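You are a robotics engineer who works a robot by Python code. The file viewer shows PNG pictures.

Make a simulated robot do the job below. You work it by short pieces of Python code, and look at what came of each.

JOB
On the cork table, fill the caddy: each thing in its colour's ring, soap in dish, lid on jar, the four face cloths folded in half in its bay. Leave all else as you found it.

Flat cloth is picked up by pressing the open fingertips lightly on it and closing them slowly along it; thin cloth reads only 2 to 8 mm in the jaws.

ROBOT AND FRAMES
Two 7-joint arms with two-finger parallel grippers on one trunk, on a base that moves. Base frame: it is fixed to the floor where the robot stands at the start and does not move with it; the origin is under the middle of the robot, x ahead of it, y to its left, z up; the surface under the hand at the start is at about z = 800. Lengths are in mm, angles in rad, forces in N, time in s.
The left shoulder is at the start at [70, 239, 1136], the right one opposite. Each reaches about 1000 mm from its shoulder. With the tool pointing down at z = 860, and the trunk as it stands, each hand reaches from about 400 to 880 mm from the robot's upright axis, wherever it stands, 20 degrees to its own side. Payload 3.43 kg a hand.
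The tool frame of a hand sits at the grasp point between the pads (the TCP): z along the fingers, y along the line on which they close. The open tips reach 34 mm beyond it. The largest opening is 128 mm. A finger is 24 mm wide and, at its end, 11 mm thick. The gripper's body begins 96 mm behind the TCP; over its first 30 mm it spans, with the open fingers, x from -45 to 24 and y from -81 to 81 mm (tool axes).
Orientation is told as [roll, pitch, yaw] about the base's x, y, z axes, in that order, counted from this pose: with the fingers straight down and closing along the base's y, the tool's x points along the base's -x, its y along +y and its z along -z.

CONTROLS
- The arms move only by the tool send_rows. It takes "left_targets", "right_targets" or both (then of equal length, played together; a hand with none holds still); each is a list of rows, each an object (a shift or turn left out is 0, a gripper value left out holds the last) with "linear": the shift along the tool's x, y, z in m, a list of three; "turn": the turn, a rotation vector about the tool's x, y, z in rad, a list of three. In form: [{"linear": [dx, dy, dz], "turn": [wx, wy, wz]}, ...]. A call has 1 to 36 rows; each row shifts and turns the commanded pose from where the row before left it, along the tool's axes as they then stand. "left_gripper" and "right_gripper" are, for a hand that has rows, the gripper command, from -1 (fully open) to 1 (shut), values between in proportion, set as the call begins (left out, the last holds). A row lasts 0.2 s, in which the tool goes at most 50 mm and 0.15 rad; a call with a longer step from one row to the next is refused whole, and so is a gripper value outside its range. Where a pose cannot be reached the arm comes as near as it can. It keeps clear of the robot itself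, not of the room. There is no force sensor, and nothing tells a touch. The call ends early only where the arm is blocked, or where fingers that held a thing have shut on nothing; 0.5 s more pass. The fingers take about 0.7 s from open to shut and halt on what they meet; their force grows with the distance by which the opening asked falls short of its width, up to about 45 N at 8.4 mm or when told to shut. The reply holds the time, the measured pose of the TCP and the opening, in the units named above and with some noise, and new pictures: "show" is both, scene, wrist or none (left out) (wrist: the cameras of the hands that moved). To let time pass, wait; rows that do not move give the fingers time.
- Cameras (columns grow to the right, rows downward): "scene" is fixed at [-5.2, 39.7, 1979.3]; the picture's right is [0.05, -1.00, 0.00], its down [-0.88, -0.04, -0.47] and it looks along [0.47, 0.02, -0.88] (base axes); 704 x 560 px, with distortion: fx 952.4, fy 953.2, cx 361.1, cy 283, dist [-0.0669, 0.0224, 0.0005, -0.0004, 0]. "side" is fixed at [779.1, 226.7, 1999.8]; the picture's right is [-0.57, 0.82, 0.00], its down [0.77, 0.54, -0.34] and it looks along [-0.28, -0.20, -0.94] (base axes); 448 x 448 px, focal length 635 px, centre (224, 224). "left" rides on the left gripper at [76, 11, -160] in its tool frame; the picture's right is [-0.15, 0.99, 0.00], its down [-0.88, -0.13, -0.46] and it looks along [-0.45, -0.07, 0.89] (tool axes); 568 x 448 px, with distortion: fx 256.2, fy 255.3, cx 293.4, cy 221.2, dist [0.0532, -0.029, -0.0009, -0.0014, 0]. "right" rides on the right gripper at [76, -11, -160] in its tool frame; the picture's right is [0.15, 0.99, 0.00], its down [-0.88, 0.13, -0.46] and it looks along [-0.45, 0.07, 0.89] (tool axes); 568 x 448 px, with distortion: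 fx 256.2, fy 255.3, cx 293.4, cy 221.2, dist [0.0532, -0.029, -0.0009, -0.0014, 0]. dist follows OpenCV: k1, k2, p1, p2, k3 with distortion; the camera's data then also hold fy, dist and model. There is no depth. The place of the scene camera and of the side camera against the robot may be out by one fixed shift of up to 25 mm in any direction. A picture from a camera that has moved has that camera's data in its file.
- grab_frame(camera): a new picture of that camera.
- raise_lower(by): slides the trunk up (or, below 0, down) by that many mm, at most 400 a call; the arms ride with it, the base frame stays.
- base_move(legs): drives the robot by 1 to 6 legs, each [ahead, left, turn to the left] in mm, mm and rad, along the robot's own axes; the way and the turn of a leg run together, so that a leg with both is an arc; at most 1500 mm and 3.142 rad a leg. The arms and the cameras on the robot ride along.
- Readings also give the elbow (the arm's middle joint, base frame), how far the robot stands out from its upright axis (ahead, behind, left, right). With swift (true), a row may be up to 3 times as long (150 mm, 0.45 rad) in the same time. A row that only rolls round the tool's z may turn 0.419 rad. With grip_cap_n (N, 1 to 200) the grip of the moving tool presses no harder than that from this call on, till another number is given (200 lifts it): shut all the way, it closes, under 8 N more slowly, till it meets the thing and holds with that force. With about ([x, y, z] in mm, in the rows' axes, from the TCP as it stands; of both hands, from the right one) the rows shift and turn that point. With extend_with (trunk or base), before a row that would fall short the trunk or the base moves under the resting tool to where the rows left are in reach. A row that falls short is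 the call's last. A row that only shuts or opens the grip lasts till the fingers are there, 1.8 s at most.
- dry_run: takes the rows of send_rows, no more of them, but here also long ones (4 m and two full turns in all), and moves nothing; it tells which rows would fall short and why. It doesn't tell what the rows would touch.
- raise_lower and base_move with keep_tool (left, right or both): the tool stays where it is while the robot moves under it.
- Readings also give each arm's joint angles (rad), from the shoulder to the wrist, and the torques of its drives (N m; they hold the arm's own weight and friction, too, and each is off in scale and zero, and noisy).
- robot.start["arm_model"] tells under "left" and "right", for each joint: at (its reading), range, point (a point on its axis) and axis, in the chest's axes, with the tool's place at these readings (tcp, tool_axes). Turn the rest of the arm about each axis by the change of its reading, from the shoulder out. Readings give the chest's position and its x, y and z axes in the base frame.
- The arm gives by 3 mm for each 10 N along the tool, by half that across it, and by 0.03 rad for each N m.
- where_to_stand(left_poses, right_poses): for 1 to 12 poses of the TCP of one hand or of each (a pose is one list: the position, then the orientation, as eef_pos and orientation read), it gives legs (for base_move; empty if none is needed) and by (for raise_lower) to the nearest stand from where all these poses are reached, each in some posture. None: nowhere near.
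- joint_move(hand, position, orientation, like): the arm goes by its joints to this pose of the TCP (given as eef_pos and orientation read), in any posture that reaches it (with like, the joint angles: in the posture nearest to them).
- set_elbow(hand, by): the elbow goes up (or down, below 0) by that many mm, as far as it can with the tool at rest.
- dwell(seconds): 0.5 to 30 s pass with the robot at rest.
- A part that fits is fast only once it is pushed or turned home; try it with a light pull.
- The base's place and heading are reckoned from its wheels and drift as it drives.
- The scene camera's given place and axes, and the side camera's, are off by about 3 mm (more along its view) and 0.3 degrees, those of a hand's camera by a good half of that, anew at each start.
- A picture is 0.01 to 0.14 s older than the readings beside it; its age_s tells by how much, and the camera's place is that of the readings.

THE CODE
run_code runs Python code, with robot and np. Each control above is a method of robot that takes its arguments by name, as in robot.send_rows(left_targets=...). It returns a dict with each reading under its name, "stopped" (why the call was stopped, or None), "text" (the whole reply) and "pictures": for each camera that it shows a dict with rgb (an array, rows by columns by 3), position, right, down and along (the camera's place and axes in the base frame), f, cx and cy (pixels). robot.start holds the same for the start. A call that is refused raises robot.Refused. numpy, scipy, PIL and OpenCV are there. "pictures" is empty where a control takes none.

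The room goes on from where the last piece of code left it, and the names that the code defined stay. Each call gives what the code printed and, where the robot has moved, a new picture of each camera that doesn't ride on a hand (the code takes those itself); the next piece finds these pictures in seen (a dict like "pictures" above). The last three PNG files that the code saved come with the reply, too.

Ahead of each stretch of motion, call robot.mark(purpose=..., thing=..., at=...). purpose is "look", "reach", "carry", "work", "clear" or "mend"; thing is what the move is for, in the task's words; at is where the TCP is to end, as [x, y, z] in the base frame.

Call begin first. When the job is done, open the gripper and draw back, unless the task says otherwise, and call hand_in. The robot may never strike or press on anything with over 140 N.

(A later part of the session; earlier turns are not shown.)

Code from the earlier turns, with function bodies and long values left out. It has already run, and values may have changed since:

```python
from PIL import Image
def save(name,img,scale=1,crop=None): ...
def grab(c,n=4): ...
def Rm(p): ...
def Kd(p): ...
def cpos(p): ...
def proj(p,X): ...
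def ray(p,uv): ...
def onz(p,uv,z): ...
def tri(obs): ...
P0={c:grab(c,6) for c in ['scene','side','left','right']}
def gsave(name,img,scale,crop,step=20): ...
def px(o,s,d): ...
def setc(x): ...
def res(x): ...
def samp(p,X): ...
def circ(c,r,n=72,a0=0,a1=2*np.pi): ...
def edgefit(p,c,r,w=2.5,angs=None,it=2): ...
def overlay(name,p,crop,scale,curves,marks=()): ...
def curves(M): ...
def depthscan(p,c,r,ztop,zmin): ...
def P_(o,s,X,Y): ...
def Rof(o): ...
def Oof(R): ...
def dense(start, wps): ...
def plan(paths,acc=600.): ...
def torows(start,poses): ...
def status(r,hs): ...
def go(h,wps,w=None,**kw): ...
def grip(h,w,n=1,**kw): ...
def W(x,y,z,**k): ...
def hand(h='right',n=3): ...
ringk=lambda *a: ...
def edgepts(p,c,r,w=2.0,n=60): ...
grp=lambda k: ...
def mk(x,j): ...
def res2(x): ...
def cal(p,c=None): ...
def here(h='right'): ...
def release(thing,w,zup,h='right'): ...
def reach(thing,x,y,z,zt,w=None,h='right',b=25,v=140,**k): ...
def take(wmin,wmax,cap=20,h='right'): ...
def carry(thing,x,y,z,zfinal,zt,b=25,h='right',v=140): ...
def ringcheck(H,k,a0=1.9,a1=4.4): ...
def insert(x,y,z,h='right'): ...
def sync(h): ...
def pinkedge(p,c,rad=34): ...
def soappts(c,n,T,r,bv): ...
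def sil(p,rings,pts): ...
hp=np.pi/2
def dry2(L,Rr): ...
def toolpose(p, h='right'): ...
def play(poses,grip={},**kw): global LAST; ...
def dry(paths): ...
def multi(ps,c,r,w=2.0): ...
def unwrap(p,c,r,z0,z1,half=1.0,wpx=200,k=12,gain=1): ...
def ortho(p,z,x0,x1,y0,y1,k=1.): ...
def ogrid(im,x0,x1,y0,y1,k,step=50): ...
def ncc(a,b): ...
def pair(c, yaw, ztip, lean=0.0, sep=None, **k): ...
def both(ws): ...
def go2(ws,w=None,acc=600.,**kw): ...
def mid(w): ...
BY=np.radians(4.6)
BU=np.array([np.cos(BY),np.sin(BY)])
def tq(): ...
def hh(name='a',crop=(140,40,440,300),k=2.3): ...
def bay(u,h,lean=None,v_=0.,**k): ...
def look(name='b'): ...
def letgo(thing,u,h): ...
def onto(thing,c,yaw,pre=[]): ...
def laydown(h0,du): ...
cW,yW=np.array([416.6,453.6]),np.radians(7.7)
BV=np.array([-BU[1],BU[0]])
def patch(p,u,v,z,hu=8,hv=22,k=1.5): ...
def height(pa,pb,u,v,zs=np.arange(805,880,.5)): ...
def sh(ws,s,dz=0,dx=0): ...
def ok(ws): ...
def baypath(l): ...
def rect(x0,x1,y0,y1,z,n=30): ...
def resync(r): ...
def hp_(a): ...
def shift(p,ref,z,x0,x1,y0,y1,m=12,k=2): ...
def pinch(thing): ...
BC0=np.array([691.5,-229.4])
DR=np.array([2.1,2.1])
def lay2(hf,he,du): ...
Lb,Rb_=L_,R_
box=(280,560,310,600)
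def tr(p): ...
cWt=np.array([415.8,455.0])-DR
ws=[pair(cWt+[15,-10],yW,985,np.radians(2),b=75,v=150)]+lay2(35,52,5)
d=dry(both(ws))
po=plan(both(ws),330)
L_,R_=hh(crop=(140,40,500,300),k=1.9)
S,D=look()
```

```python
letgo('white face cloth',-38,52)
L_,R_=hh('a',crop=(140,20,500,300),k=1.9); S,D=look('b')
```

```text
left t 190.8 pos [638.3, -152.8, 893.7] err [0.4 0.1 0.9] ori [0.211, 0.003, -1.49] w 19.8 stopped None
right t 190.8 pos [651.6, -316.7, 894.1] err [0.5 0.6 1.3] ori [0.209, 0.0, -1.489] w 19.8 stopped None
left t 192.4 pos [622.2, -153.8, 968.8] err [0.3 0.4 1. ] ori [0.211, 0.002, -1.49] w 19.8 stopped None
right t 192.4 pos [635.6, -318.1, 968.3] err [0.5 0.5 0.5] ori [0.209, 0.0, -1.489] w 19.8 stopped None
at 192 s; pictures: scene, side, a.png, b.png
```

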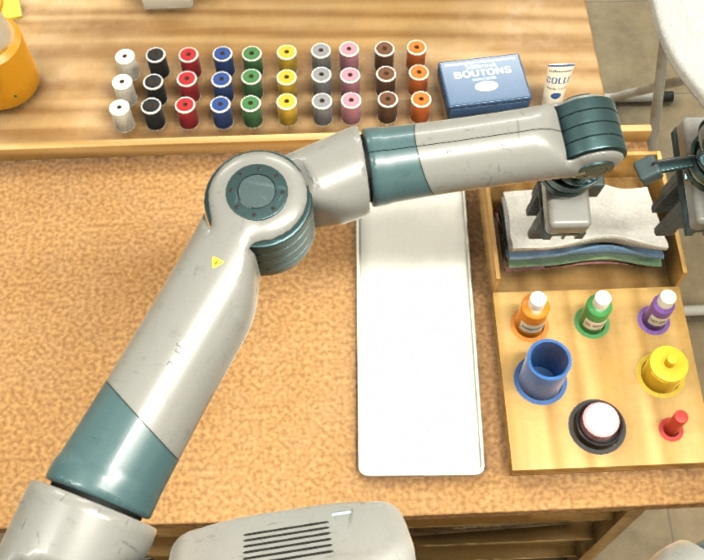

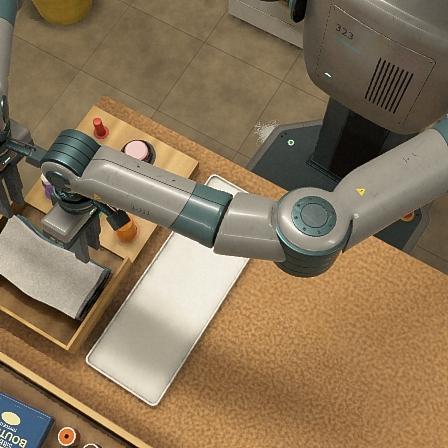

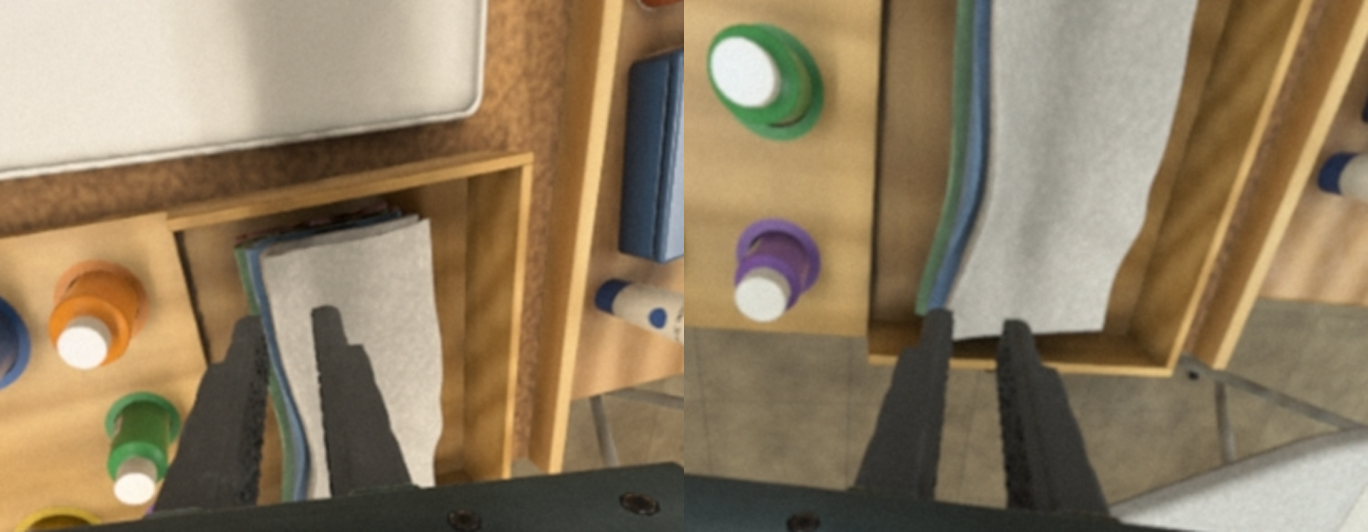

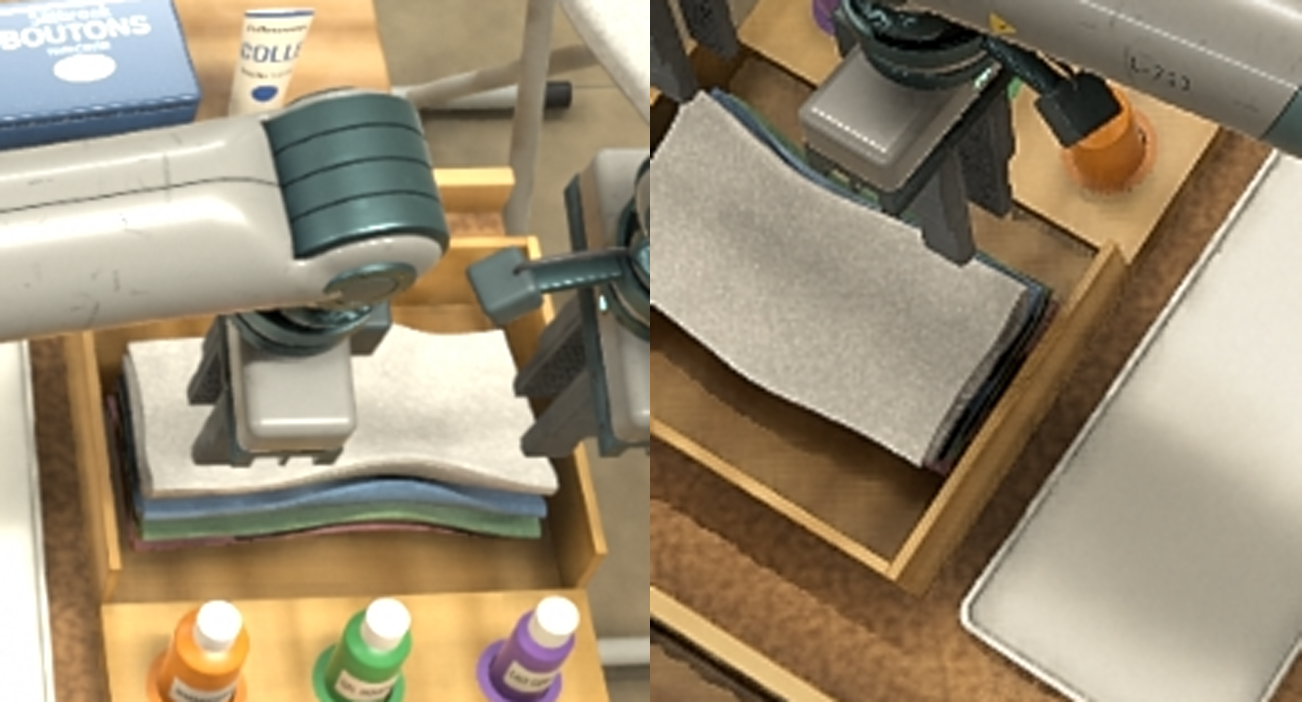

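```python
def uv_(X): d=X[:2]-BC0; return np.array([d@BU,d@BV,X[2]])
for nm,ob in dict(FL=[(S,P_((454,60),2.6,129,342)),(D,P_((0,190),3.62,921-650,464)),(tr(L_),P_((140,20),1.9,429,220))],
   NL=[(S,P_((454,60),2.6,152,494)),(D,P_((0,190),3.62,1026-650,286)),(tr(L_),P_((140,20),1.9,263,256))],
   NR=[(S,P_((454,60),2.6,557,491)),(D,P_((0,190),3.62,701-650,90)),(tr(R_),P_((140,20),1.9,951-684,339))]).items():
    X,e=tri(ob); print(nm,uv_(X),e)
for z in (850,860,870,880,890): print(z,uv_(onz(S,P_((454,60),2.6,400,461),z)[0]),uv_(onz(D,P_((0,190),3.62,800-650,178),z)[0]),uv_(onz(tr(R_),P_((140,20),1.9,992-684,130),z)[0]),'FR',uv_(onz(tr(R_),P_((140,20),1.9,1103-684,329),z)[0]))
```

```text
FL [ 49.6 102.6 852.1] [array([-0.5,  0.1]), array([-0.6, -0.3]), array([-0.2, -0.5])]
NL [-52.  102.2 864.8] [array([ 0.1, -0.5]), array([0.2, 0.5]), array([-1.1,  0.8])]
NR [ -52.9 -111.9  861. ] [array([-0.9, -1.7]), array([-2.2,  0.3]), array([-4.5, -2.3])]
850 [-28.6 -35.6 850. ] [-43.6 -39.3 850. ] [-38.8  -3.8 850. ] FR [  54.4 -105.5  850. ]
860 [-34.3 -32.4 860. ] [-42.2 -34.9 860. ] [-41.2  -3.9 860. ] FR [  48.5 -101.9  860. ]
870 [-40.1 -29.1 870. ] [-40.9 -30.6 870. ] [-43.7  -4.  870. ] FR [ 42.7 -98.2 870. ]
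880 [-45.9 -25.9 880. ] [-39.5 -26.3 880. ] [-46.1  -4.  880. ] FR [ 36.8 -94.6 880. ]
890 [-51.6 -22.7 890. ] [-38.2 -22.  890. ] [-48.6  -4.1 890. ] FR [ 30.9 -90.9 890. ]
at 192 s; pictures: none, as the robot has not moved
```

```python
paths={'left':[W(605,-130,1020,b=40),W(540,330,1060,o=[0,0,-hp+BY])],'right':[W(620,-300,1020,b=40),W(540,-20,1060,o=[0,0,-hp+BY])]}
d=dry(paths); print(d); assert 'every row' in d
robot.mark(purpose='clear',thing='caddy',at=[540,-20,1060])
play(plan(paths),{'left':128,'right':128},grip_cap_n=200)
S=cal(grab('scene',5)); D=cal(grab('side',5)); R_=hand('right',5)
overlay('a',S,(454,130,704,490),3,[]); overlay('b',R_,(0,100,568,330),2.4,[])
a0=P0['scene']['rgb'].astype(float); a1=S['rgb'].astype(float)
Image.fromarray(np.hstack([P0['scene']['rgb'],S['rgb']])).save('c.png')
```

```text
every row is in reach
left t 196.4 pos [540.4, 330.6, 1059.5] err [ 0.4  0.6 -0.5] ori [0.002, -0.005, -1.494] w 128.0 stopped None
right t 196.4 pos [539.9, -20.2, 1060.3] err [-0.1 -0.2  0.3] ori [0.0, 0.002, -1.492] w 128.0 stopped None
at 196 s; pictures: scene, side, a.png, b.png, c.png
```

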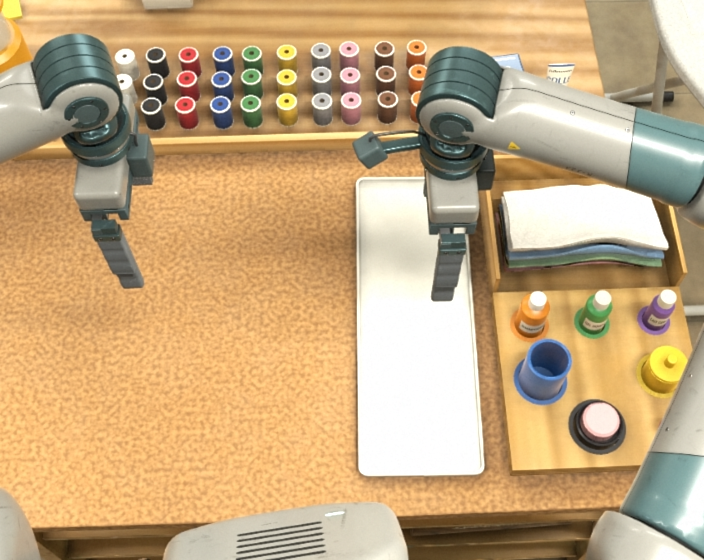

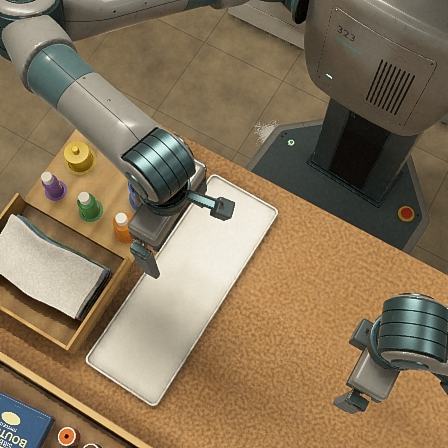

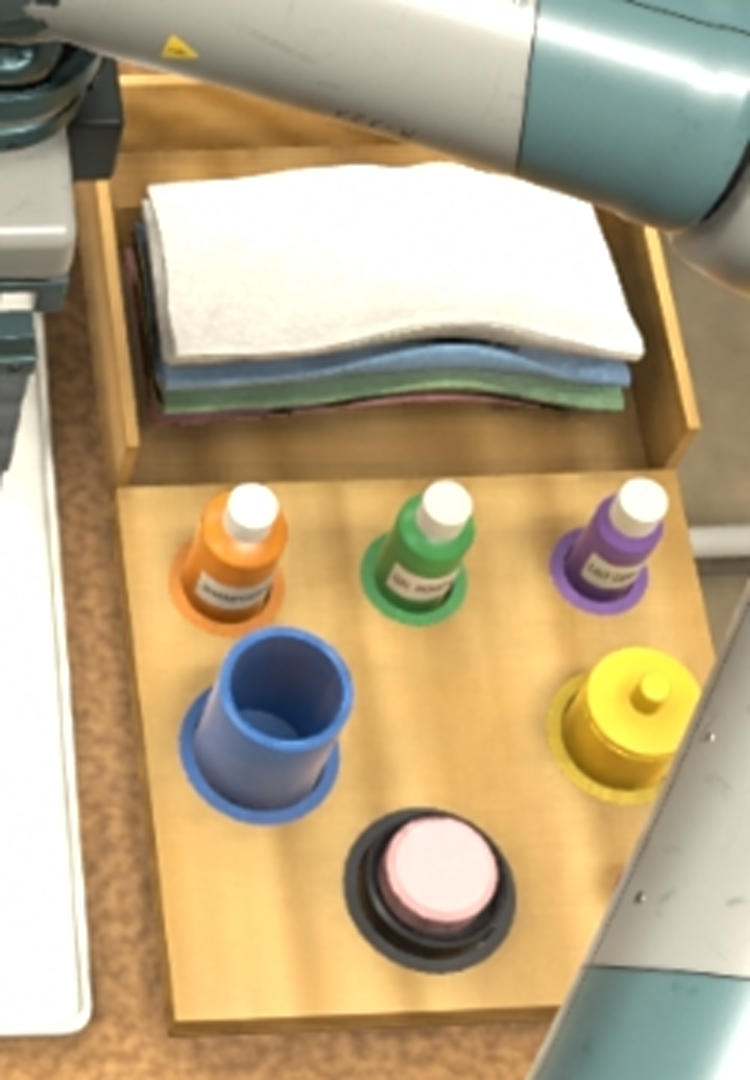

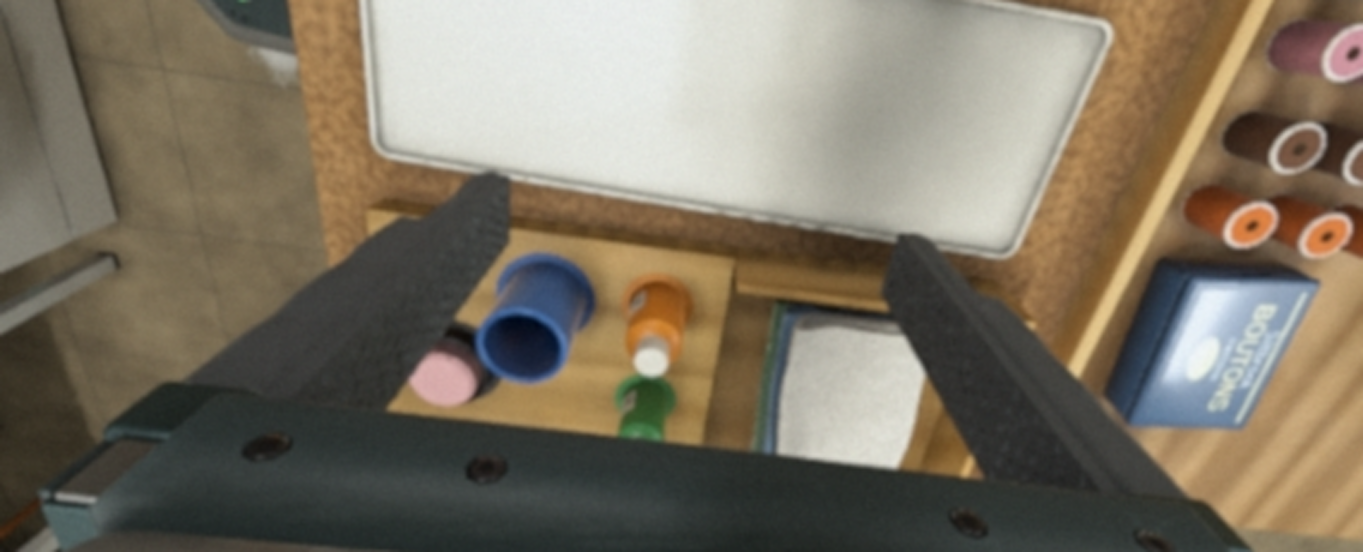

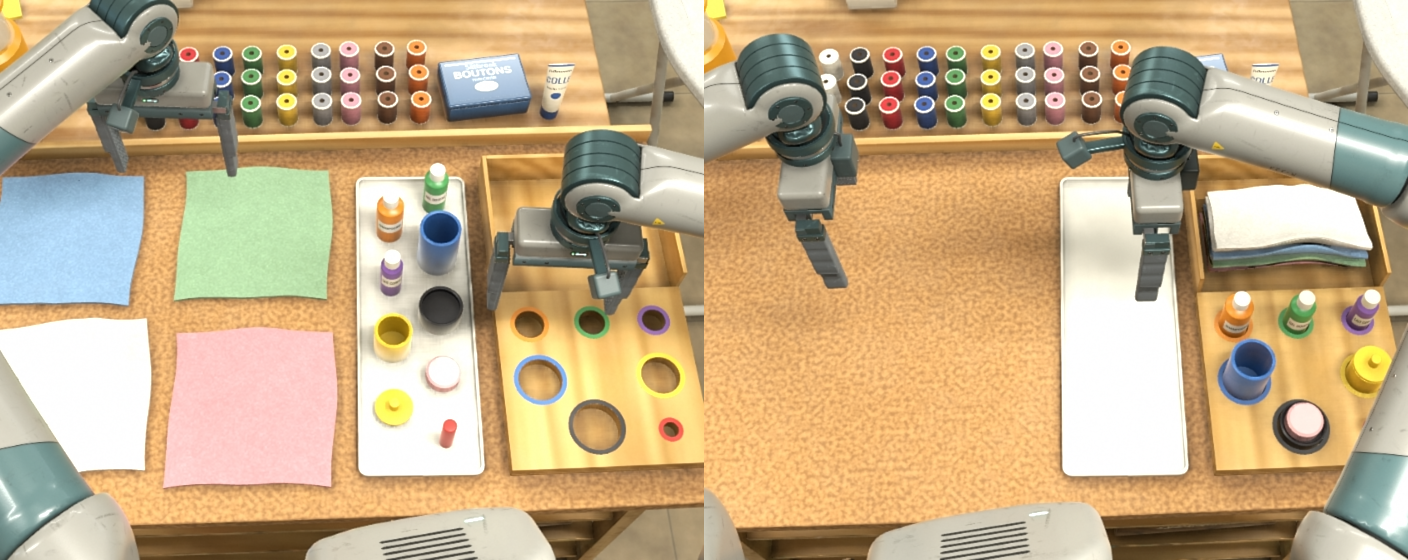

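Request:
hand_in()

```text
Handed in.
```

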